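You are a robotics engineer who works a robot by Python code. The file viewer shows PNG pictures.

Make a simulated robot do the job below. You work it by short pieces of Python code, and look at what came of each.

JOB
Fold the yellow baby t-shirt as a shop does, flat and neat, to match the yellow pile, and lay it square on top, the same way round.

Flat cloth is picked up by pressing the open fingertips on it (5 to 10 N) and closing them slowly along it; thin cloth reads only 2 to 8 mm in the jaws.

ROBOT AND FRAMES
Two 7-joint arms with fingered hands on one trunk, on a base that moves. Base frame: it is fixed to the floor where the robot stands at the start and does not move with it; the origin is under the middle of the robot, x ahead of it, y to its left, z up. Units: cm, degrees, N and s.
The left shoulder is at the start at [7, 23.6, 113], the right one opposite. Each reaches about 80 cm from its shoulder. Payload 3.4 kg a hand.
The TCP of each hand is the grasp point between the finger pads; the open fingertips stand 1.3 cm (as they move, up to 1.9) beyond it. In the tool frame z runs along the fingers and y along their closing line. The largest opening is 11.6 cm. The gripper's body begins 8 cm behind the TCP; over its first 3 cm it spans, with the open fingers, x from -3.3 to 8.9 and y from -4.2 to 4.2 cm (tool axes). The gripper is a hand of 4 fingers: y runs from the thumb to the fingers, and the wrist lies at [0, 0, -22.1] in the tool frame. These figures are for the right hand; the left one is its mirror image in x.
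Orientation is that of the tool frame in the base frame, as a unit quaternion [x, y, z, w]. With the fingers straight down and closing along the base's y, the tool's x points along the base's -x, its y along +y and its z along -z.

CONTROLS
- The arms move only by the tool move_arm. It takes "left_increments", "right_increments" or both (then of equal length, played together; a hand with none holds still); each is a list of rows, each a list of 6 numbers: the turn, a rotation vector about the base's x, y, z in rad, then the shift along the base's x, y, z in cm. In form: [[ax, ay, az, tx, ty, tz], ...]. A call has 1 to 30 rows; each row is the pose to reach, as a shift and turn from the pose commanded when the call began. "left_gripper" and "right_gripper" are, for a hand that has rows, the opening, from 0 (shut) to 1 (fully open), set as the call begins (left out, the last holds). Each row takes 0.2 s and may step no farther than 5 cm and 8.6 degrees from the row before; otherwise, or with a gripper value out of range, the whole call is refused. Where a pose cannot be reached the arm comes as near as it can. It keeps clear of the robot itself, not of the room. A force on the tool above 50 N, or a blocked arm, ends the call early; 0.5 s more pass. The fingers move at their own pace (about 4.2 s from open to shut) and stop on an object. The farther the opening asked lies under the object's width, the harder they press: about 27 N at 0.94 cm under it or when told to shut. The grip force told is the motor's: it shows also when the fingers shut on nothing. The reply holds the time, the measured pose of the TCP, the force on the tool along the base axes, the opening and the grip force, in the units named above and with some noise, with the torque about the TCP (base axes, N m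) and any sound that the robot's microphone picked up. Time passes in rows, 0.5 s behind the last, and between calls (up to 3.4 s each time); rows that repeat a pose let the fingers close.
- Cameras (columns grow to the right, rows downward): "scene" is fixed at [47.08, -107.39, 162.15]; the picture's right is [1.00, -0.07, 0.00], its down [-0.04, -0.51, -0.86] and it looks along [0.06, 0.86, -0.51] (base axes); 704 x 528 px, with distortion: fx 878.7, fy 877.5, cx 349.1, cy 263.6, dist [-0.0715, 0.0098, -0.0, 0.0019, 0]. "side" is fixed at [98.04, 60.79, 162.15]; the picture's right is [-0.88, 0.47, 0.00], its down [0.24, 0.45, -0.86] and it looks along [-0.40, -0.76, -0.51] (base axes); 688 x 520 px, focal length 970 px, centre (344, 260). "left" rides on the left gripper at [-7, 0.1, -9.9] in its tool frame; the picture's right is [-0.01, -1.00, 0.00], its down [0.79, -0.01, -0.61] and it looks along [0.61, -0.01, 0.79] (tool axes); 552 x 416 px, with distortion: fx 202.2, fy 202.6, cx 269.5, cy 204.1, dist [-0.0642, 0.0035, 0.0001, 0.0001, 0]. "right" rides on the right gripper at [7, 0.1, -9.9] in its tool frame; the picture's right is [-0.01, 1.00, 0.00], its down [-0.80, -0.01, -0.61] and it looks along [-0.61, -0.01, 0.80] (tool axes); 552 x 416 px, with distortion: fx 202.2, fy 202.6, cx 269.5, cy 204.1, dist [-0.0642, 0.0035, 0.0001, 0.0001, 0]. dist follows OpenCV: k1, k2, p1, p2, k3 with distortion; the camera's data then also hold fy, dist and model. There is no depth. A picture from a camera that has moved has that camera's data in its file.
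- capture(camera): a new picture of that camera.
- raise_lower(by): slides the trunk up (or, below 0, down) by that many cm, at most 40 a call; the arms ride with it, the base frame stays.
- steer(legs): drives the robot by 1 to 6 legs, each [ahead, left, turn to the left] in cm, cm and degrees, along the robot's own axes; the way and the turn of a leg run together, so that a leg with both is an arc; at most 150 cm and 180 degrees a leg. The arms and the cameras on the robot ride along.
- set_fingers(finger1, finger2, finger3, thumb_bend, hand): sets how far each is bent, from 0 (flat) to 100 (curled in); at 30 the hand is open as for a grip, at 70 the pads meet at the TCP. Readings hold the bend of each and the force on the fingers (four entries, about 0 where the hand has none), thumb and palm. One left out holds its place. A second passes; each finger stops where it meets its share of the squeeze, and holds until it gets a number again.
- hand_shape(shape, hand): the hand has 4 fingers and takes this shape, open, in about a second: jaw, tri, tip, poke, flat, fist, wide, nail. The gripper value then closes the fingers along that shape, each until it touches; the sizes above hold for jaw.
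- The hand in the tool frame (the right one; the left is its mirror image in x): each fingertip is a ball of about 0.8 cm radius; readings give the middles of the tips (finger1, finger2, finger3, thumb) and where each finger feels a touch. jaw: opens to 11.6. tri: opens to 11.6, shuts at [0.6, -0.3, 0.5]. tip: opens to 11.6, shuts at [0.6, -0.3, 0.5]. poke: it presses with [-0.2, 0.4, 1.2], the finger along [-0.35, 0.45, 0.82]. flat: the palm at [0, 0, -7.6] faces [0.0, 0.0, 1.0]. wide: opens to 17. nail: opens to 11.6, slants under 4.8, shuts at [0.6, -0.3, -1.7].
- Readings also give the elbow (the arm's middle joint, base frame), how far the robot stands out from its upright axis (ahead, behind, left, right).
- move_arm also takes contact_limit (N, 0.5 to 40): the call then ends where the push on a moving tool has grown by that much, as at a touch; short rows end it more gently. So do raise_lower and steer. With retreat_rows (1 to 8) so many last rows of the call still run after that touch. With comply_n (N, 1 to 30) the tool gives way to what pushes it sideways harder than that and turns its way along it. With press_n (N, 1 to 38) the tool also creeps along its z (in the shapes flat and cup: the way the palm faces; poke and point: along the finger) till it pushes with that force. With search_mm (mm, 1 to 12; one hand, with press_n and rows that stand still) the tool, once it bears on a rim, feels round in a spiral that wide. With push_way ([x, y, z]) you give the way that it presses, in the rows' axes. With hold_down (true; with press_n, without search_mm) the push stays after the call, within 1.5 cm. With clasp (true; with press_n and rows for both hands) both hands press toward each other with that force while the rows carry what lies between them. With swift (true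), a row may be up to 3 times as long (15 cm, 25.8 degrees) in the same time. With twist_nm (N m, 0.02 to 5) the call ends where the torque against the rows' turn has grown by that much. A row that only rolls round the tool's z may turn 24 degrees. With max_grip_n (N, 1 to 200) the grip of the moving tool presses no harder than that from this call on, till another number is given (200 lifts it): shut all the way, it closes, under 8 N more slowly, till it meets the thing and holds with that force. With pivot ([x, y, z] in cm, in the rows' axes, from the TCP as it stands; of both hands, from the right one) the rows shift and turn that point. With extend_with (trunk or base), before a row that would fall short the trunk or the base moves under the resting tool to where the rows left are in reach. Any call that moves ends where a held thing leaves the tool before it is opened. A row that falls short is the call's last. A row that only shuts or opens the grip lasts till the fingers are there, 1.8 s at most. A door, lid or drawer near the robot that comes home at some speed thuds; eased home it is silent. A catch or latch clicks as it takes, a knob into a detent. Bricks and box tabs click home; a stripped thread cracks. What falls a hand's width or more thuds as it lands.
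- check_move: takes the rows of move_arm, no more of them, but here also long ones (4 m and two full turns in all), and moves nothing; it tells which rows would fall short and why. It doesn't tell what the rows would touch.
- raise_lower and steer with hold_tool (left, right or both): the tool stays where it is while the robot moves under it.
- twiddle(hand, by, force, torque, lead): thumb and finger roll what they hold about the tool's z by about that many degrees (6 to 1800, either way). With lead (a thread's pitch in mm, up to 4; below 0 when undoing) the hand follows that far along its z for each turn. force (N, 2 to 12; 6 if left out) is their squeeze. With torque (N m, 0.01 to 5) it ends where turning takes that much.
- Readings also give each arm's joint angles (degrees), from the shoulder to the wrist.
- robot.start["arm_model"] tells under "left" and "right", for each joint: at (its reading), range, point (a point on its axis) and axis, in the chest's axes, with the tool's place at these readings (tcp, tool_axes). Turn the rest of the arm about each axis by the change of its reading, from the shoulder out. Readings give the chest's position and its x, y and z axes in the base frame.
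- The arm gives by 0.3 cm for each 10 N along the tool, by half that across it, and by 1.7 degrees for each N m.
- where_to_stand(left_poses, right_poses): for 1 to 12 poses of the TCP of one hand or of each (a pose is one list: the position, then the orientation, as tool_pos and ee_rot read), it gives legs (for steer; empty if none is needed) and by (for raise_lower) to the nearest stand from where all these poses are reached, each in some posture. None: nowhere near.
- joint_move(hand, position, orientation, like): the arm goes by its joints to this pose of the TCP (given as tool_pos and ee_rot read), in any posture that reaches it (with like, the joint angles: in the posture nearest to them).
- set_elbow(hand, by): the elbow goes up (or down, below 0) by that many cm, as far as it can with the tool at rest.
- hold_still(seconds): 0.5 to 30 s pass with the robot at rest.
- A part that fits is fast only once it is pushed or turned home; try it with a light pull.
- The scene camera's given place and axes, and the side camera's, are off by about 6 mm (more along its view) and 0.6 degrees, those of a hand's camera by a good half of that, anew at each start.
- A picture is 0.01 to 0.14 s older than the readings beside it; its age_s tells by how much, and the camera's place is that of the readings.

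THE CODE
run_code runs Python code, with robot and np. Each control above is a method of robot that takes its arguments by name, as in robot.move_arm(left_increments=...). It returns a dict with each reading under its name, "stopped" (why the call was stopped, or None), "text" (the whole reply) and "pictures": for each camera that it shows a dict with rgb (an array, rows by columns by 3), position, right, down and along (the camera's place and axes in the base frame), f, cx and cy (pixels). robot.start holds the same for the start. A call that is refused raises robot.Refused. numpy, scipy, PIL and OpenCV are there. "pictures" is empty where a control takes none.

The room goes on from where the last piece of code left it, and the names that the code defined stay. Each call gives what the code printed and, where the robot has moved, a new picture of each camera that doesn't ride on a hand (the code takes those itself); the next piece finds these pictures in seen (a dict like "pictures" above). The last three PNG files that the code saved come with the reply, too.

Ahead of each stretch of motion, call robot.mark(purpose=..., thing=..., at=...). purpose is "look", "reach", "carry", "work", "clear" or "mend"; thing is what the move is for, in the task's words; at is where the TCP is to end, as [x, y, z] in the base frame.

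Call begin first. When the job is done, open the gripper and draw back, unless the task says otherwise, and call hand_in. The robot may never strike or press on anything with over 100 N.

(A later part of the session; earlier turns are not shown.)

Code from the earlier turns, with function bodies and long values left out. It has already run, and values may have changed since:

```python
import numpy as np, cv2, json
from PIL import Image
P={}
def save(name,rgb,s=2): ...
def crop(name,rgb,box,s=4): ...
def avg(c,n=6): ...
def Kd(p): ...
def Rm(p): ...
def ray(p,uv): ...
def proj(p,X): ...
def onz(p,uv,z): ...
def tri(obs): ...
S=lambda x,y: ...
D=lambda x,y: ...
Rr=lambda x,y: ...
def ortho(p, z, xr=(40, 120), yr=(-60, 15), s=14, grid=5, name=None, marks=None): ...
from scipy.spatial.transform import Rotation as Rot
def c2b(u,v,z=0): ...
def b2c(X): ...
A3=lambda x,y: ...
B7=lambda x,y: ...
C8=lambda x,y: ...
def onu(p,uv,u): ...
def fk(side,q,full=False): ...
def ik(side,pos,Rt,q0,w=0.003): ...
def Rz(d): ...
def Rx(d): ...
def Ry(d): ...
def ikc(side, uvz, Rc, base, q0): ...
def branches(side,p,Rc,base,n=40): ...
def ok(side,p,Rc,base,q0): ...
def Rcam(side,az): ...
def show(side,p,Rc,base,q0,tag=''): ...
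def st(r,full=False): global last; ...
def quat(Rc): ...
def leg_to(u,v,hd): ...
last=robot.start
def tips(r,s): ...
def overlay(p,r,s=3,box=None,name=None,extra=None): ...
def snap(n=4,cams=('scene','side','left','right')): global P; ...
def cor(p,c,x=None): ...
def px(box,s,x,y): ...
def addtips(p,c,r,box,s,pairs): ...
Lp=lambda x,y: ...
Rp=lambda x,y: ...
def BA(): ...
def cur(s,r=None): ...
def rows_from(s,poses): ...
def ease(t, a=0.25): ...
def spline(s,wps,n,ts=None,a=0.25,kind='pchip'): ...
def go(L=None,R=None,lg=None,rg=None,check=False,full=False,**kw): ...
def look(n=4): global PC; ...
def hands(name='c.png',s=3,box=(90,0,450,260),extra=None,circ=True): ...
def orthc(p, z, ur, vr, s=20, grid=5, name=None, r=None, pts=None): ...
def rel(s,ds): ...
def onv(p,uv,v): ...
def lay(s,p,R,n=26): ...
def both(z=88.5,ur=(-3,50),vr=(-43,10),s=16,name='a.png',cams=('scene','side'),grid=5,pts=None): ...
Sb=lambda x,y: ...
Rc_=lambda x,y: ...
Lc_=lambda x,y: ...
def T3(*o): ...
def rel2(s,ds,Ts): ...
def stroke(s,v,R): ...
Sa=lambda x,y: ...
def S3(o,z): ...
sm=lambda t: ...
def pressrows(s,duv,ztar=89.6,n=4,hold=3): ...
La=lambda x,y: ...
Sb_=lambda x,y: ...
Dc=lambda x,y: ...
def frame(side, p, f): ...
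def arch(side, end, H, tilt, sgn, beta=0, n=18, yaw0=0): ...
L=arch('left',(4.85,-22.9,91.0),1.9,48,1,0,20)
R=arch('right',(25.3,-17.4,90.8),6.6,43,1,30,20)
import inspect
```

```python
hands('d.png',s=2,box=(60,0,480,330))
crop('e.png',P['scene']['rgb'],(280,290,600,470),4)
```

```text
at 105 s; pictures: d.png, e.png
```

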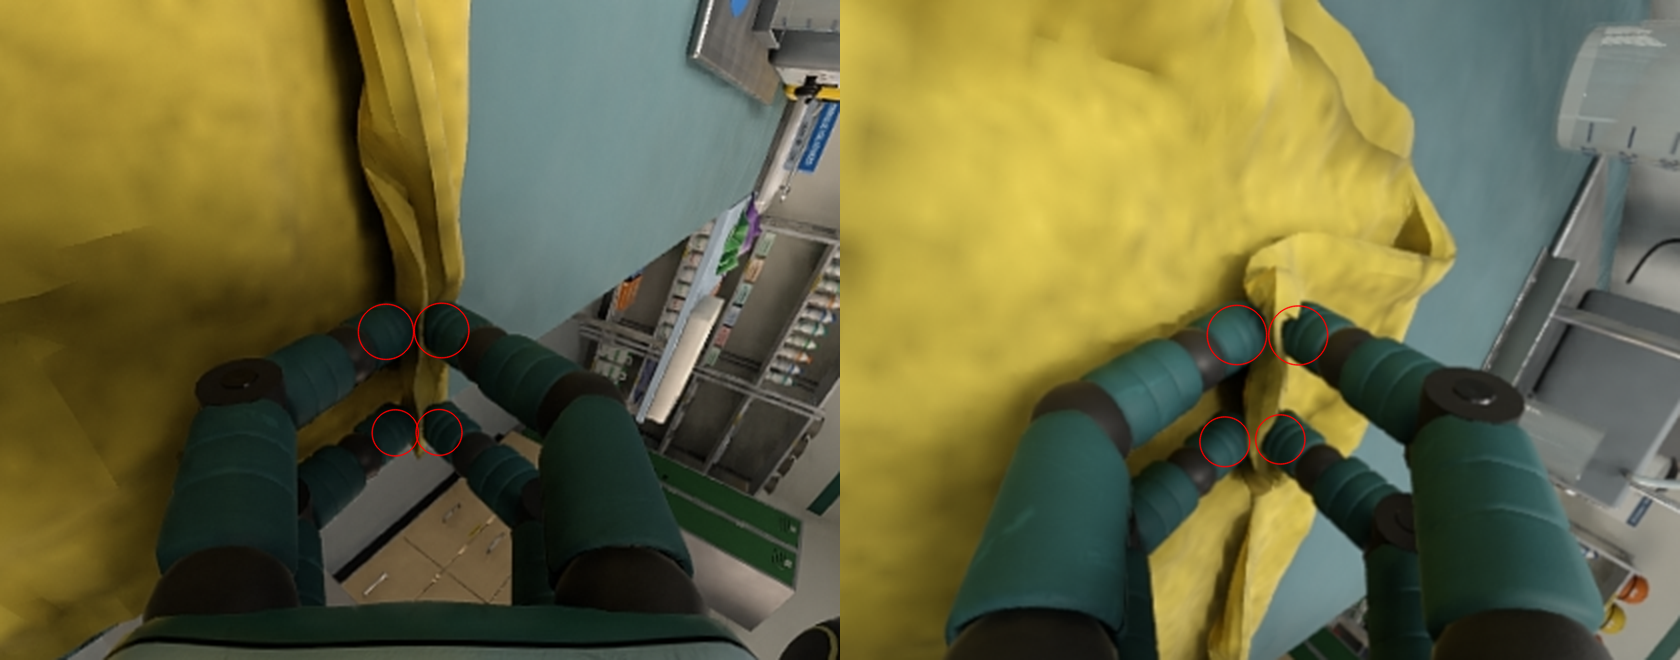

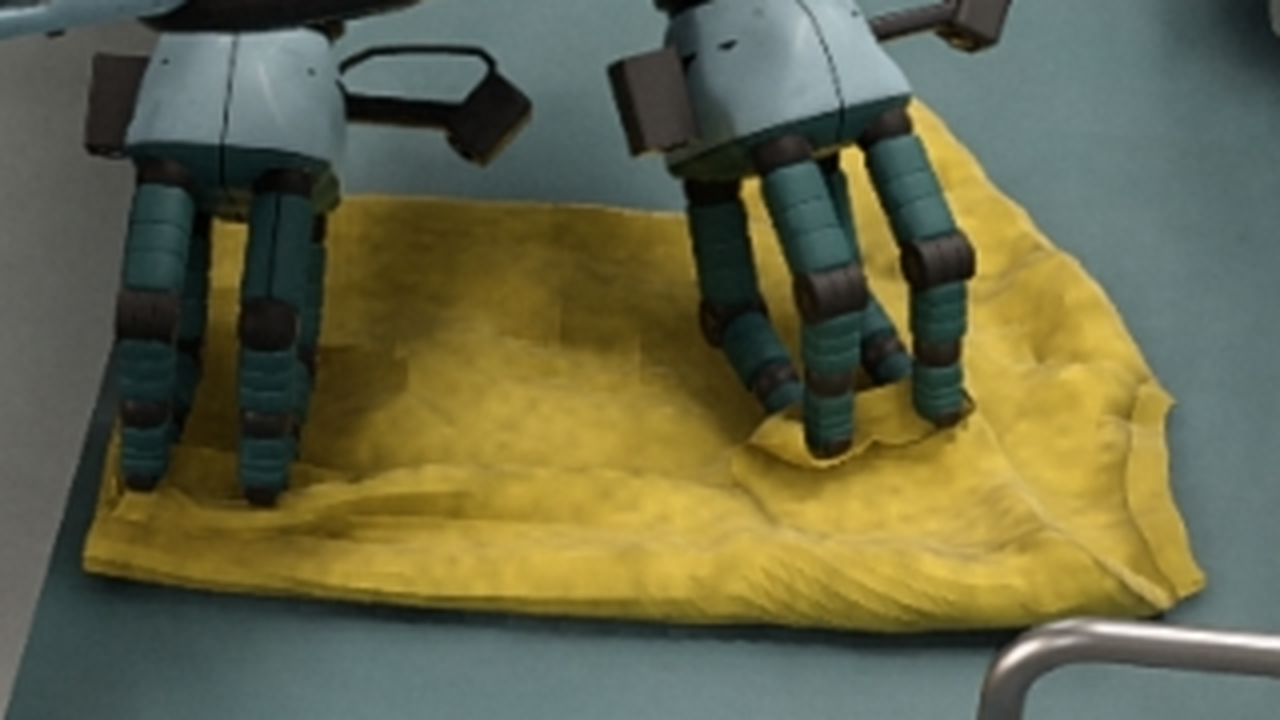

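```python
robot.mark(purpose='work',thing='yellow baby t-shirt, right side fold',at=list(c2b(25.3,-16.6,91)))
r=go(rel('left',[(0,.4,.1),(0,.9,.25),(0,1.2,.35)]),rel('right',[(0,.25,.1),(0,.6,.25),(0,.8,.4)]))
robot.mark(purpose='clear',thing='yellow baby t-shirt',at=list(c2b(24,-11,97)))
dl=[(0,.05,.15),(0,.1,.35),(0,.2,.55),(0,.4,.65),(0,.8,.7),(0,1.5,.7),(0,2.4,.7),(0,3.4,.9),(0,4.6,1.6),(0,5.8,2.9),(0,6.8,4.3),(0,7.3,5.2)]
tl=[0,0,0,1,3,7,12,17,22,27,31,33]
pR,RR=cur('right'); ax=RR[:,0]
r=go(rel2('left',dl,[Rx(t) for t in tl]),rel2('right',[(-.3*d[1],.85*d[1],d[2]+min(.15,d[2]*.3)) for d in dl],[Rot.from_rotvec(ax*np.radians(t)).as_matrix() for t in tl]),lg=.2,rg=.2)
look(); both(89, (-4,44), (-36,10), 16, grid=5); hands('d.png',s=2,box=(60,0,480,330)); crop('e.png',P['scene']['rgb'],(280,290,600,470),4)
```

```text
t 105.9 stopped None
  left uvz [  4.91 -21.68  91.24] zdir [ 0.   -0.75 -0.67] F [ 0.47 -0.72  1.4 ] w 0.0 grip 10.2 q [  85.   44. -108.  135. -114.   30.    7.] elb [  4.  24. 114.]
  right uvz [ 25.2  -16.62  90.96] zdir [ 0.34 -0.59 -0.73] F [ 1.08 -1.19 -0.2 ] w 0.0 grip 9.9 q [  97.  -15. -116.   66. -100.  100.  -40.] elb [  8. -31. 118.]
  base [-24.49 -16.87] 0.0 chest z 116.27
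  >> ["left joints allow a turn about the tool's z of: [240.0, -180.0]", "right joints allow a turn about the tool's z of: [220.0, -130.0]"]
t 108.9 stopped None
  left uvz [  4.86 -14.4   96.38] zdir [-0.   -0.26 -0.97] F [ 0.75 -0.14  0.3 ] w 2.41 grip 0.1 q [ 107.   37. -102.  136.  -83.   64.    7.] elb [  5.  21. 123.]
  right uvz [ 23.05 -10.41  96.36] zdir [ 0.08 -0.16 -0.98] F [ 0.94 -0.1   0.8 ] w 2.2 grip 0.0 q [ 98.  -5. -98.  69. -87.  92. -48.] elb [  9. -35. 120.]
  base [-24.49 -16.86] 0.0 chest z 116.59
  >> ["left joints allow a turn about the tool's z of: [180.0, -250.0]", "right joints allow a turn about the tool's z of: [220.0, -120.0]"]
at 109 s; pictures: scene, side, a.png, d.png, e.png
```

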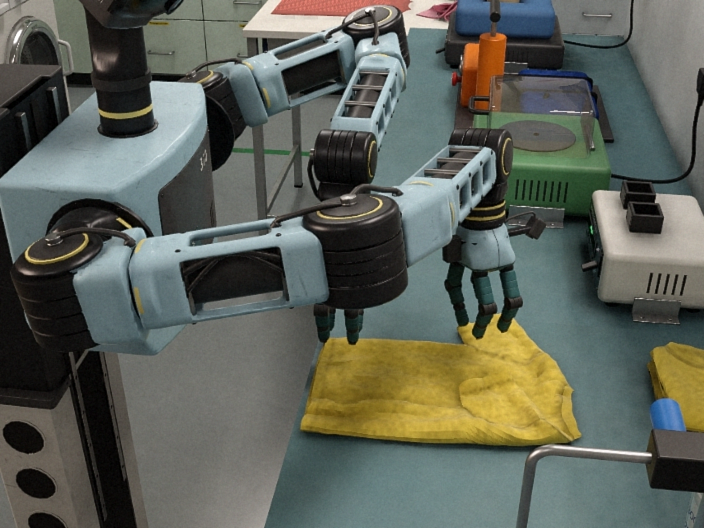

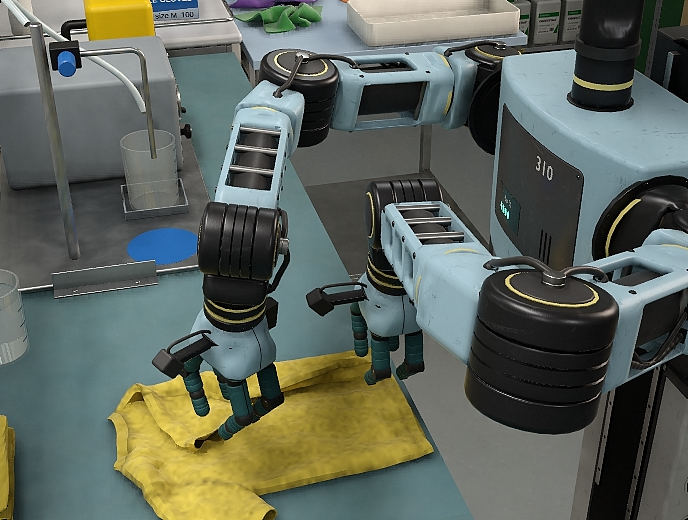

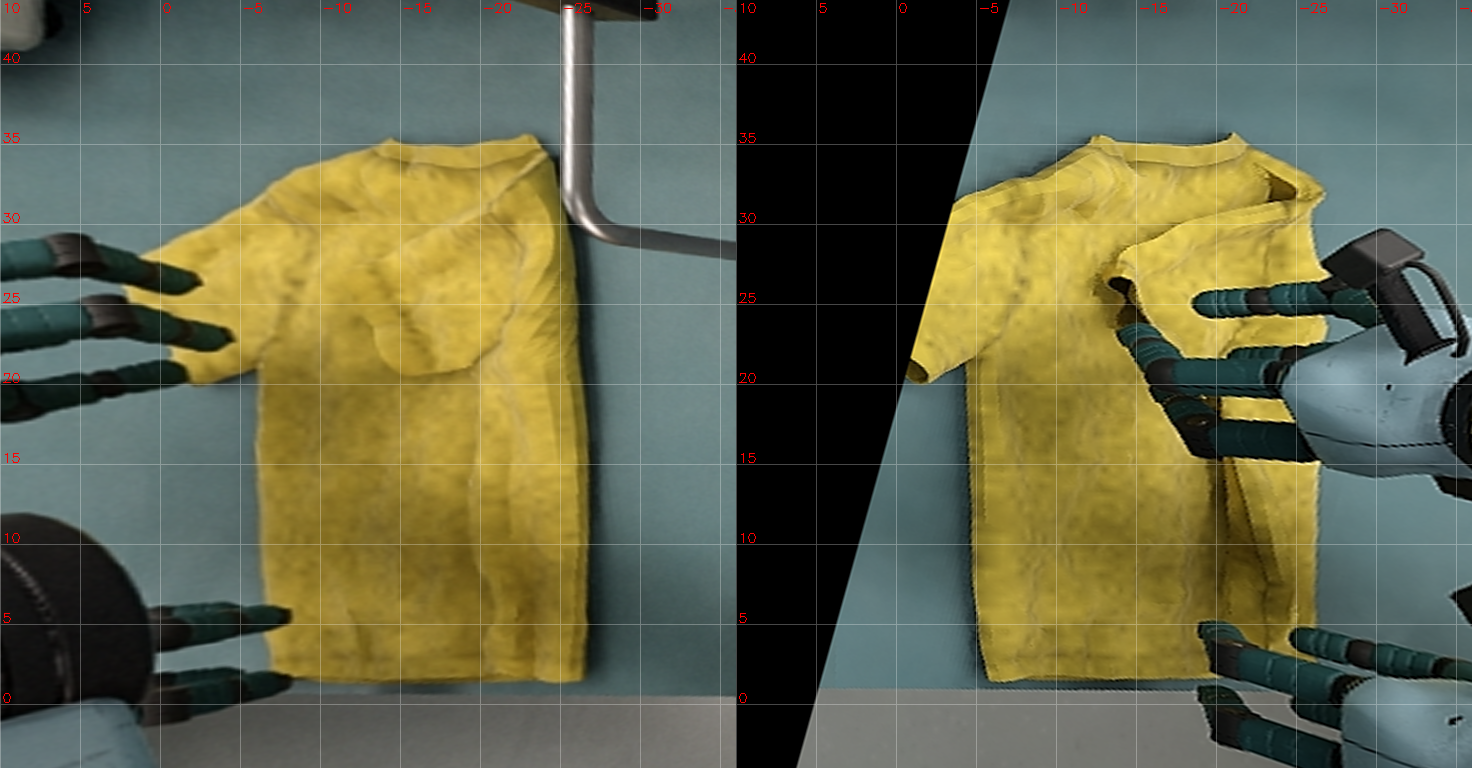

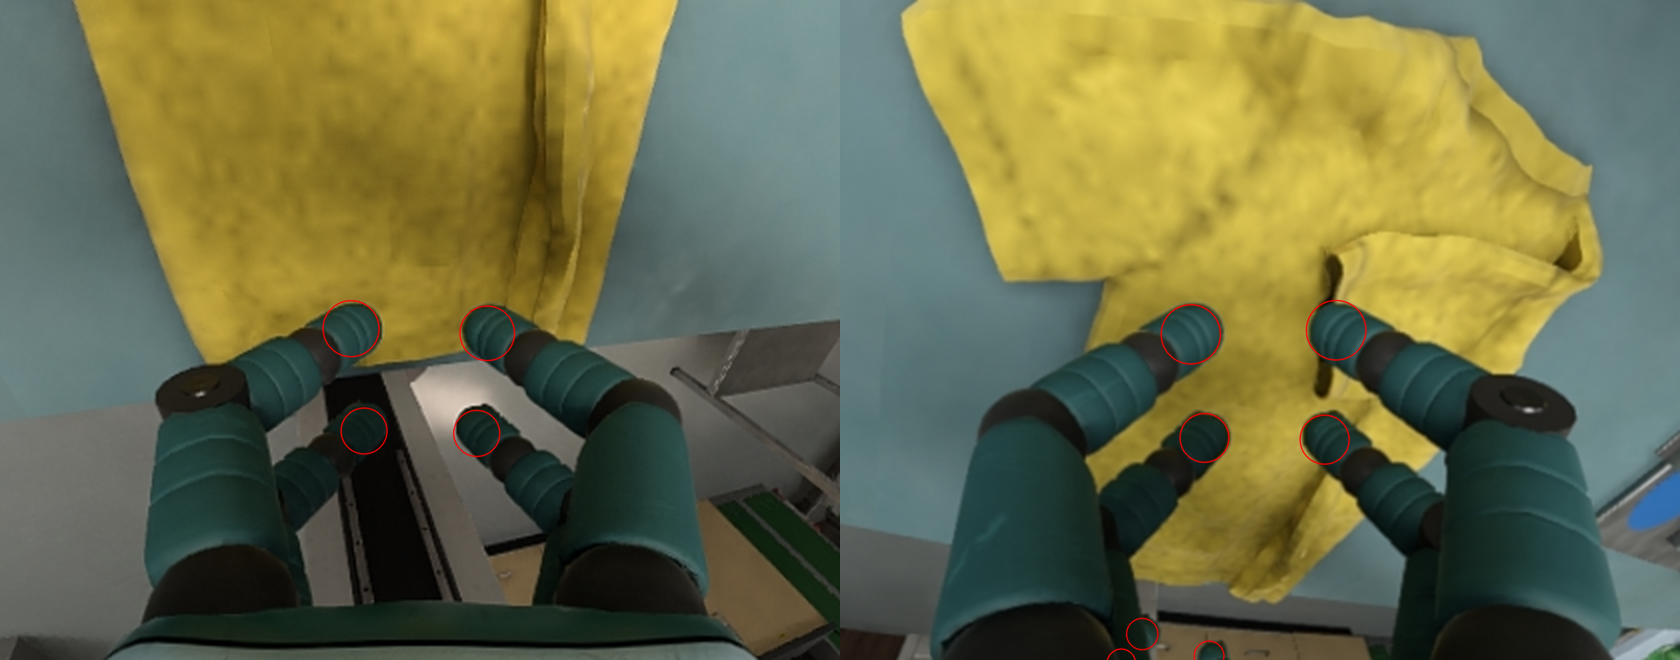

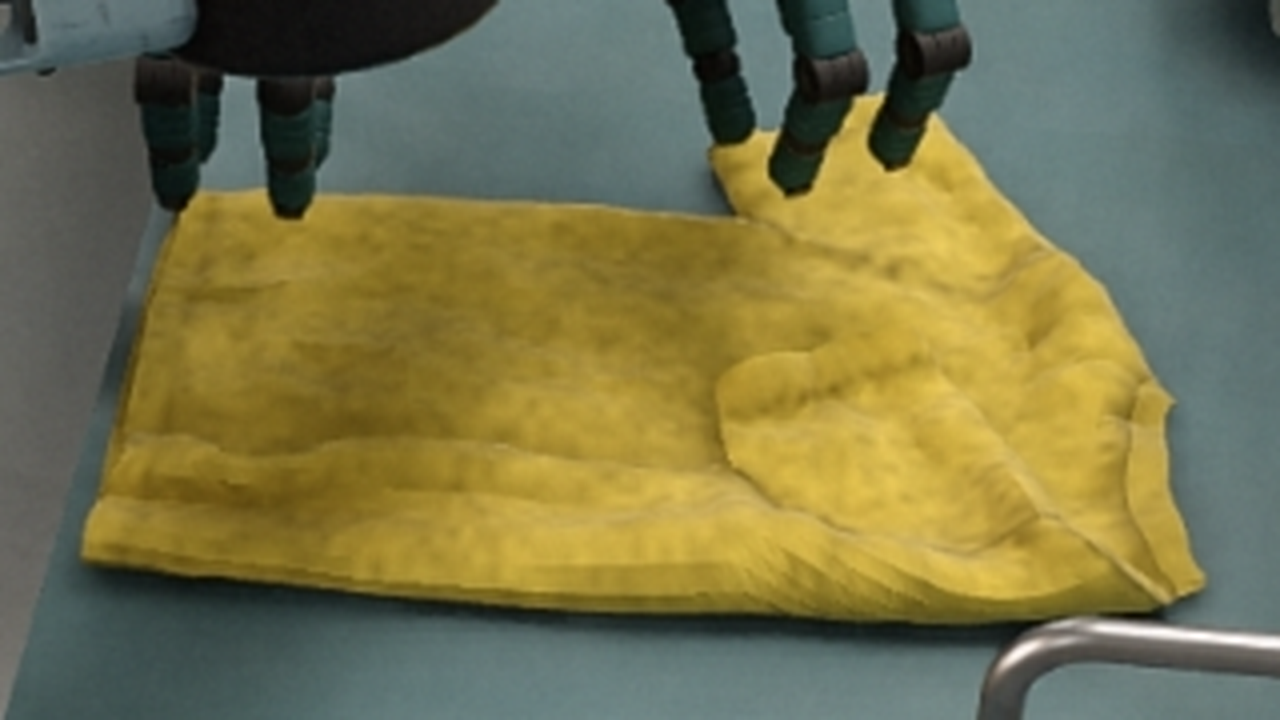

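```python
crop('e.png',P['side']['rgb'],(95,330,455,520),4)
both(88.4, (-2,38), (-30,6), 22, grid=2)
Image.fromarray(np.hstack([orthc(PC[c],88.4,(-2,38),(-30,6),22,2) for c in ('left','right')])).save('b.png')
```

```text
at 109 s; pictures: e.png, a.png, b.png
```

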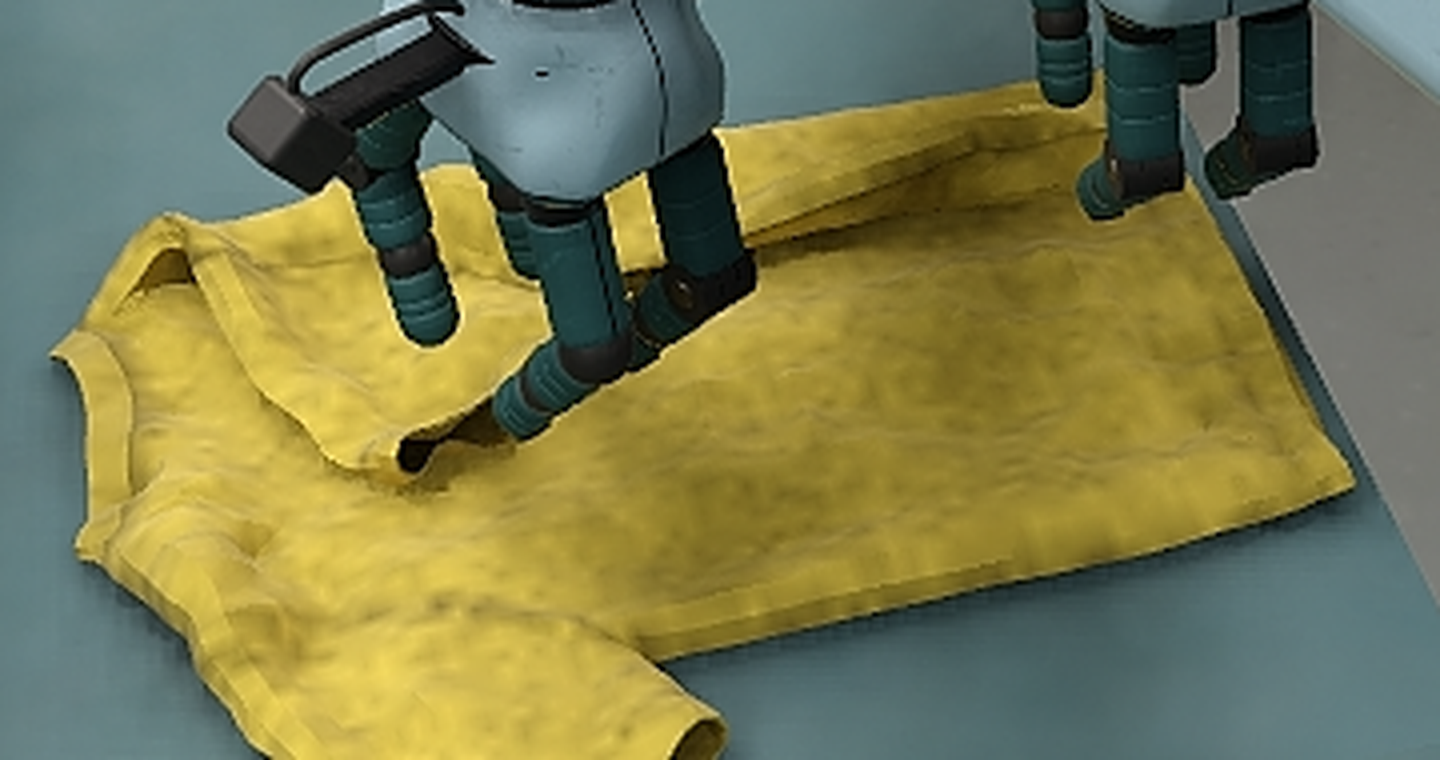

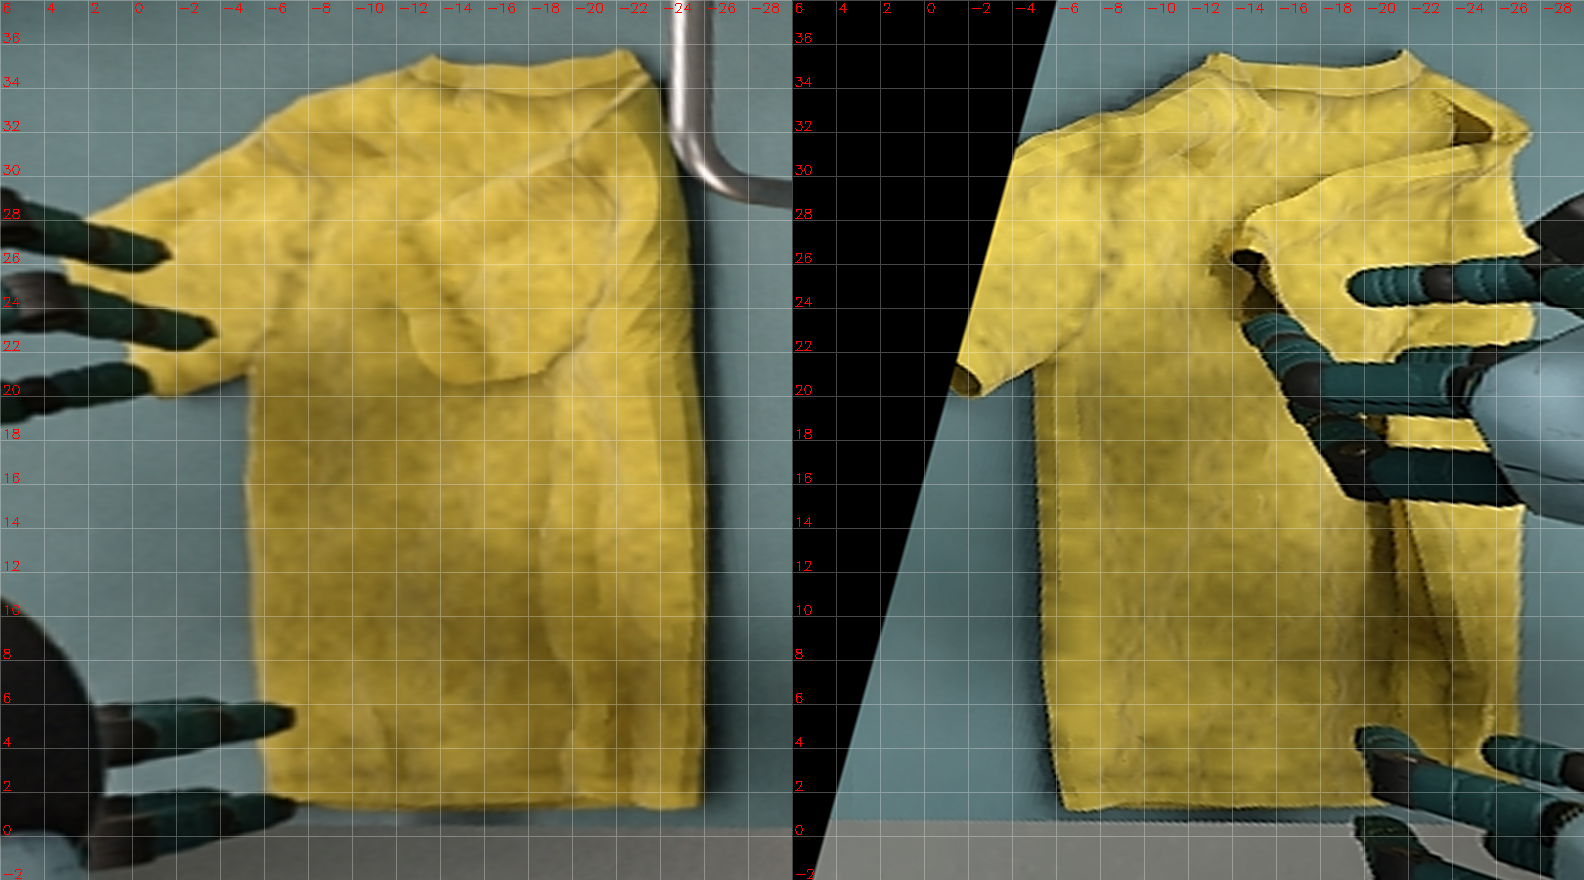

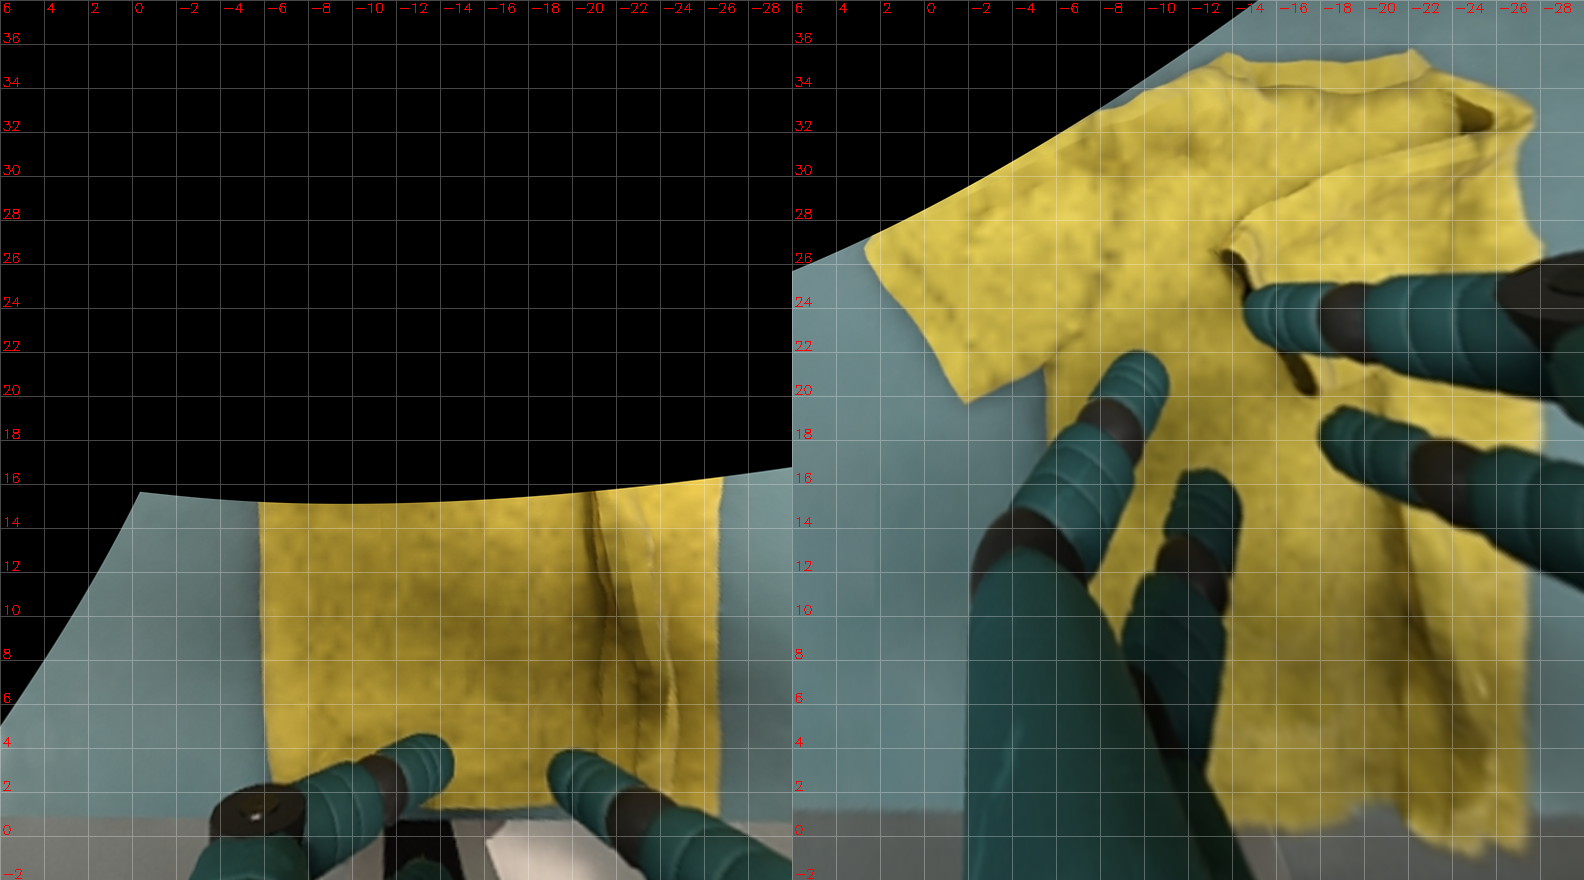

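```python
B=(-24.49,-16.86,0,116.5)
RL=Rcam('left',31); RRr=Rcam('right',0)
ql=show('left',(24.15,-0.9,89.5),RL,B,[97,15,-100,80,-90,90,40]); qr=show('right',(5,-7.5,89.5),RRr,B,[100,20,-100,110,-85,80,-20])
def arch0(side,p0,end,H,tilt,sgn,beta=0,n=18):
    end=np.array(end,float);p0=np.array(p0,float); out=[]
    for s in ease(np.arange(1,n+1)/n,.18):
        sv=max(0,(s-.02)/.98)
        p=p0+(end-p0)*sv; p[2]=p0[2]+(end[2]-p0[2])*s+H*np.sin(np.pi*s)**0.85
        th=np.pi*s;b=np.radians(beta)
        pd=np.array([np.cos(b),-sgn*np.sin(b)*np.cos(th),0.7*np.sin(b)*np.sin(th)])
        t=np.radians(tilt)*sm((s-.25)/.75)
        h=np.array([pd[1],-pd[0],0])*sgn;h/=np.linalg.norm(h)
        f=h*np.sin(t)+np.array([0,0,-np.cos(t)])
        out.append((p,frame(side,pd,f)))
    return out
AL=arch0('left',(24.15,-0.9,89.5),(24.3,-19.6,91.3),6.6,43,-1,31); AR=arch0('right',(5,-7.5,89.5),(5,-14,91.1),1.9,48,-1,0)
for i in (3,7,11,14,17):
    ql=show('left',*AL[i],B,ql); qr=show('right',*AR[i],B,qr)
print(robot.start['arm_model']['left'] if 0 else [ (j['range']) for j in robot.start['arm_model']['left']['joints']])
L=spline('left',[((9,0,98),Rcam('left',8)),((18.5,3.5,97),Rcam('left',22)),((24.15,-0.9,92.0),RL)],16)
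R=spline('right',[((19.5,-15.5,98),Rcam('right',20)),((10,-15,97),Rcam('right',6)),((5,-7.5,92.0),RRr)],16)
go(L,R,check=True)
```

```text
left [24.2 -0.9 89.5] [  92.   40. -101.   96.  -89.   80.   -3.] err 0.0 elbow [  5.  22. 117.]
 right [ 5.  -7.5 89.5] [  95.   -1. -102.  104.  -88.   77.   14.] err 0.0 elbow [  9. -37. 118.]
 left [24.2 -3.6 93.4] [  97.   36. -101.  103.  -96.   83.    5.] err 0.0 elbow [  6.  21. 119.]
 right [ 5.  -8.4 90.8] [  96.    1. -101.  106.  -87.   78.   14.] err 0.0 elbow [ 10. -38. 119.]
 left [24.2 -8.8 96.8] [ 103.   26. -102.  107. -103.   87.   -0.] err 0.0 elbow [  8.  16. 122.]
 right [  5.  -10.2  92.1] [ 96.  11. -99. 116. -90.  73.  15.] err 0.0 elbow [ 10. -43. 119.]
 left [ 24.3 -13.9  96.2] [ 104.    5. -107.   93. -103.   95.  -19.] err 0.0 elbow [  9.   7. 122.]
 right [  5.  -12.   92.2] [  88.   35. -100.  132. -104.   52.   10.] err 0.0 elbow [  6. -54. 115.]
 left [ 24.3 -17.8  93.4] [  99.  -12. -112.   73. -103.  101.  -34.] err 0.0 elbow [  8.  -2. 120.]
 right [  5.  -13.4  91.6] [  81.   49. -103.  136. -108.   35.   -1.] err 0.0 elbow [  2. -59. 113.]
 left [ 24.3 -19.6  91.3] [  94.  -21. -114.   59. -102.  102.  -43.] err 0.0 elbow [  7.  -5. 117.]
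 right [  5.  -14.   91.1] [  80.   51. -104.  136. -107.   31.   -5.] err 0.0 elbow [  1. -60. 113.]
Traceback (most recent call last):
  File "code63", line 19, in <module>
    print(robot.start['arm_model']['left'] if 0 else [ (j['range']) for j in robot.start['arm_model']['left']['joints']])
                                                                             ~~~~~~~~~~~~~~~~~~~~~~~~~~~~~~~~^^^^^^^^^^
KeyError: 'joints'
at 109 s; pictures: none, as the robot has not moved
```

```python
L=spline('left',[((9,0,98),Rcam('left',8)),((18.5,3.5,97),Rcam('left',22)),((24.15,-0.9,92.0),RL)],15)
R=spline('right',[((19.5,-15.5,98),Rcam('right',20)),((10,-15,97),Rcam('right',6)),((5,-7.5,92.0),RRr)],15)
c=robot.check_move(left_increments=rows_from('left',L),right_increments=rows_from('right',R)); print(c['text'])
if 'short' not in c['text'] or 'no row' in c['text'].lower() or 'none' in c['text'].lower():
    robot.mark(purpose='reach',thing='yellow baby t-shirt, left cuff and hem corner',at=list(c2b(24.15,-0.9,89.5)))
    r=go(L,R,lg=.25,rg=.25)
    look(); hands('d.png',s=2,box=(60,0,480,330))
    Image.fromarray(np.hstack([orthc(PC['left'],88.4,(16,34),(-10,8),40,2,r=last),orthc(PC['right'],88.4,(-2,16),(-16,2),40,2,r=last)])).save('b.png')
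```

```text
every row is in reach
left fingertips at the last pose, as now bent (base frame): [[76.2, -3.6, 91.6], [72.6, -4.8, 91.5], [73.8, -8.6, 91.6], [77.4, -7.4, 91.5]]
right fingertips at the last pose, as now bent (base frame): [[56.3, -10.7, 91.5], [52.5, -9.9, 91.5], [53.4, -6.0, 91.5], [57.1, -7.0, 91.5]]
t 112.3 stopped None
  left uvz [24.22 -0.88 91.95] zdir [ 0.  0. -1.] F [0.09 0.53 0.4 ] w 2.95 grip 0.0 q [ 103.   39. -110.   98.  -82.   77.   -3.] elb [  5.  22. 121.]
  right uvz [ 5.04 -7.51 91.95] zdir [-0. -0. -1.] F [ 0.38 -0.33  0.8 ] w 2.77 grip 0.0 q [ 95.   0. -97. 105. -87.  82.  15.] elb [ 10. -37. 118.]
  base [-24.5  -16.87] 0.0 chest z 116.5
  >> ["left joints allow a turn about the tool's z of: [170.0, -180.0]", "right joints allow a turn about the tool's z of: [160.0, -180.0]"]
at 112 s; pictures: scene, side, d.png, b.png
```

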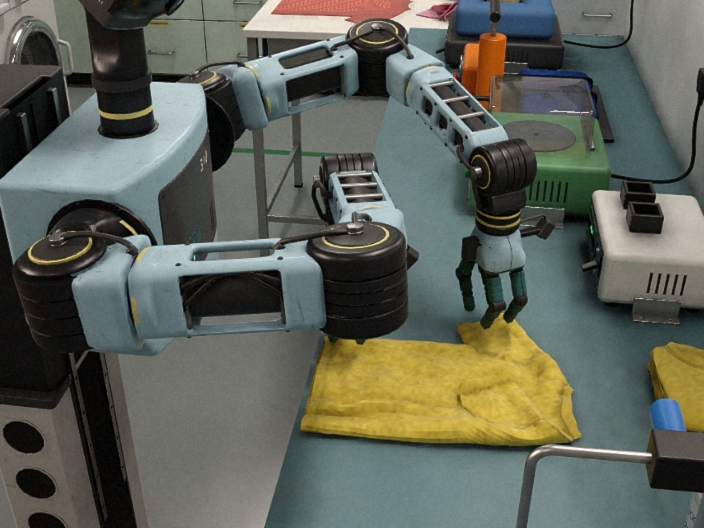

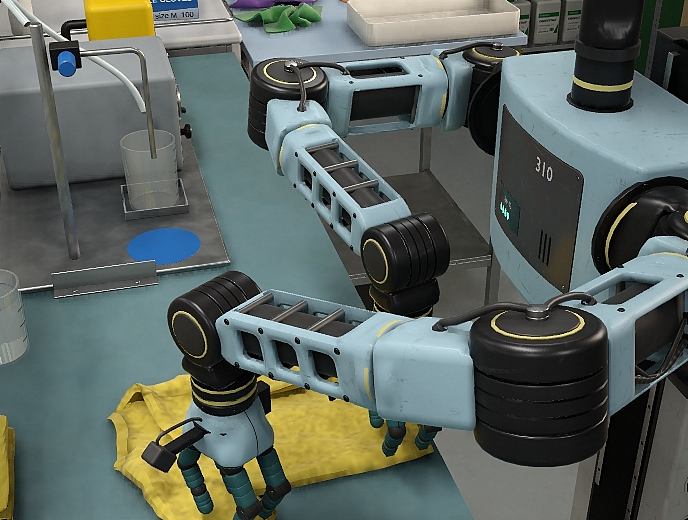

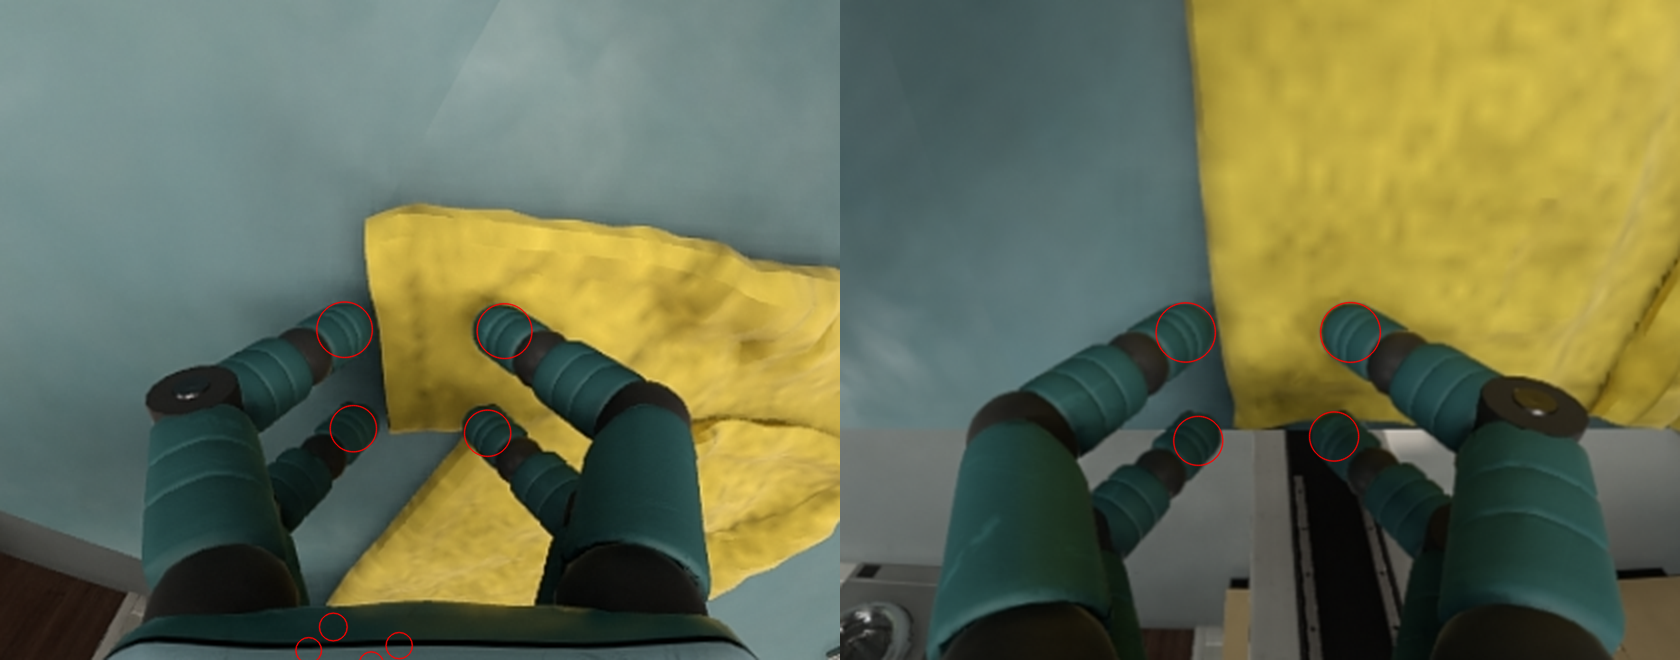

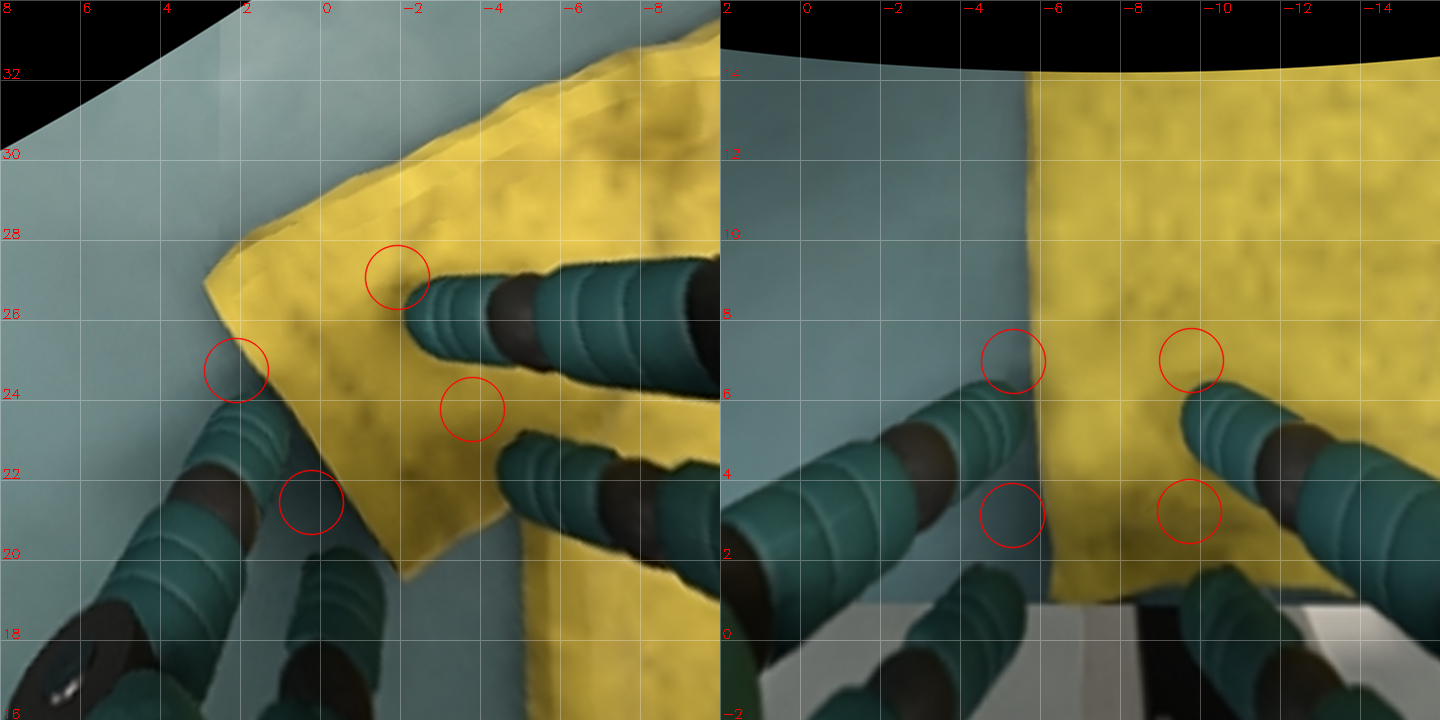

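```python
r=go(pressrows('left',(0,0),89.9),pressrows('right',(0,-.1),89.9),press_n=6)
r=go(rel('left',[(0,0,0)]*3),rel('right',[(0,0,0)]*3),lg=0,rg=0,press_n=6,max_grip_n=9)
look(); hands('d.png',s=2,box=(60,0,480,330)); both(88.6, (-2,38), (-30,6), 20, grid=2)
```

```text
t 114.3 stopped None
  left uvz [24.19 -0.98 89.44] zdir [ 0.01 -0.   -1.  ] F [0.6  0.54 8.3 ] w 2.86 grip 0.0 q [ 100.   38. -111.   97.  -84.   74.   -3.] elb [  5.  22. 120.]
  right uvz [ 4.96 -7.65 89.42] zdir [-0. -0. -1.] F [-0.61 -0.03  6.8 ] w 2.77 grip 0.1 q [  93.   -0. -100.  105.  -90.   80.   15.] elb [ 10. -37. 117.]
  base [-24.5  -16.86] 0.0 chest z 116.51
  >> ["left joints allow a turn about the tool's z of: [170.0, -180.0]", "right joints allow a turn about the tool's z of: [150.0, -180.0]"]
t 116.7 stopped None
  left uvz [24.21 -0.99 89.56] zdir [ 0.01  0.   -1.  ] F [ 1.03 -0.49  4.6 ] w 0.0 grip 8.9 q [ 100.   38. -111.   97.  -84.   74.   -3.] elb [  5.  22. 120.]
  right uvz [ 4.96 -7.66 89.53] zdir [ 0. -0. -1.] F [ 0.48 -0.3   6.8 ] w 0.0 grip 8.6 q [  93.   -0. -100.  105.  -90.   80.   15.] elb [ 10. -37. 117.]
  base [-24.49 -16.86] 0.0 chest z 116.5
  >> ["left joints allow a turn about the tool's z of: [170.0, -180.0]", "right joints allow a turn about the tool's z of: [150.0, -180.0]"]
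at 117 s; pictures: scene, side, d.png, a.png
```

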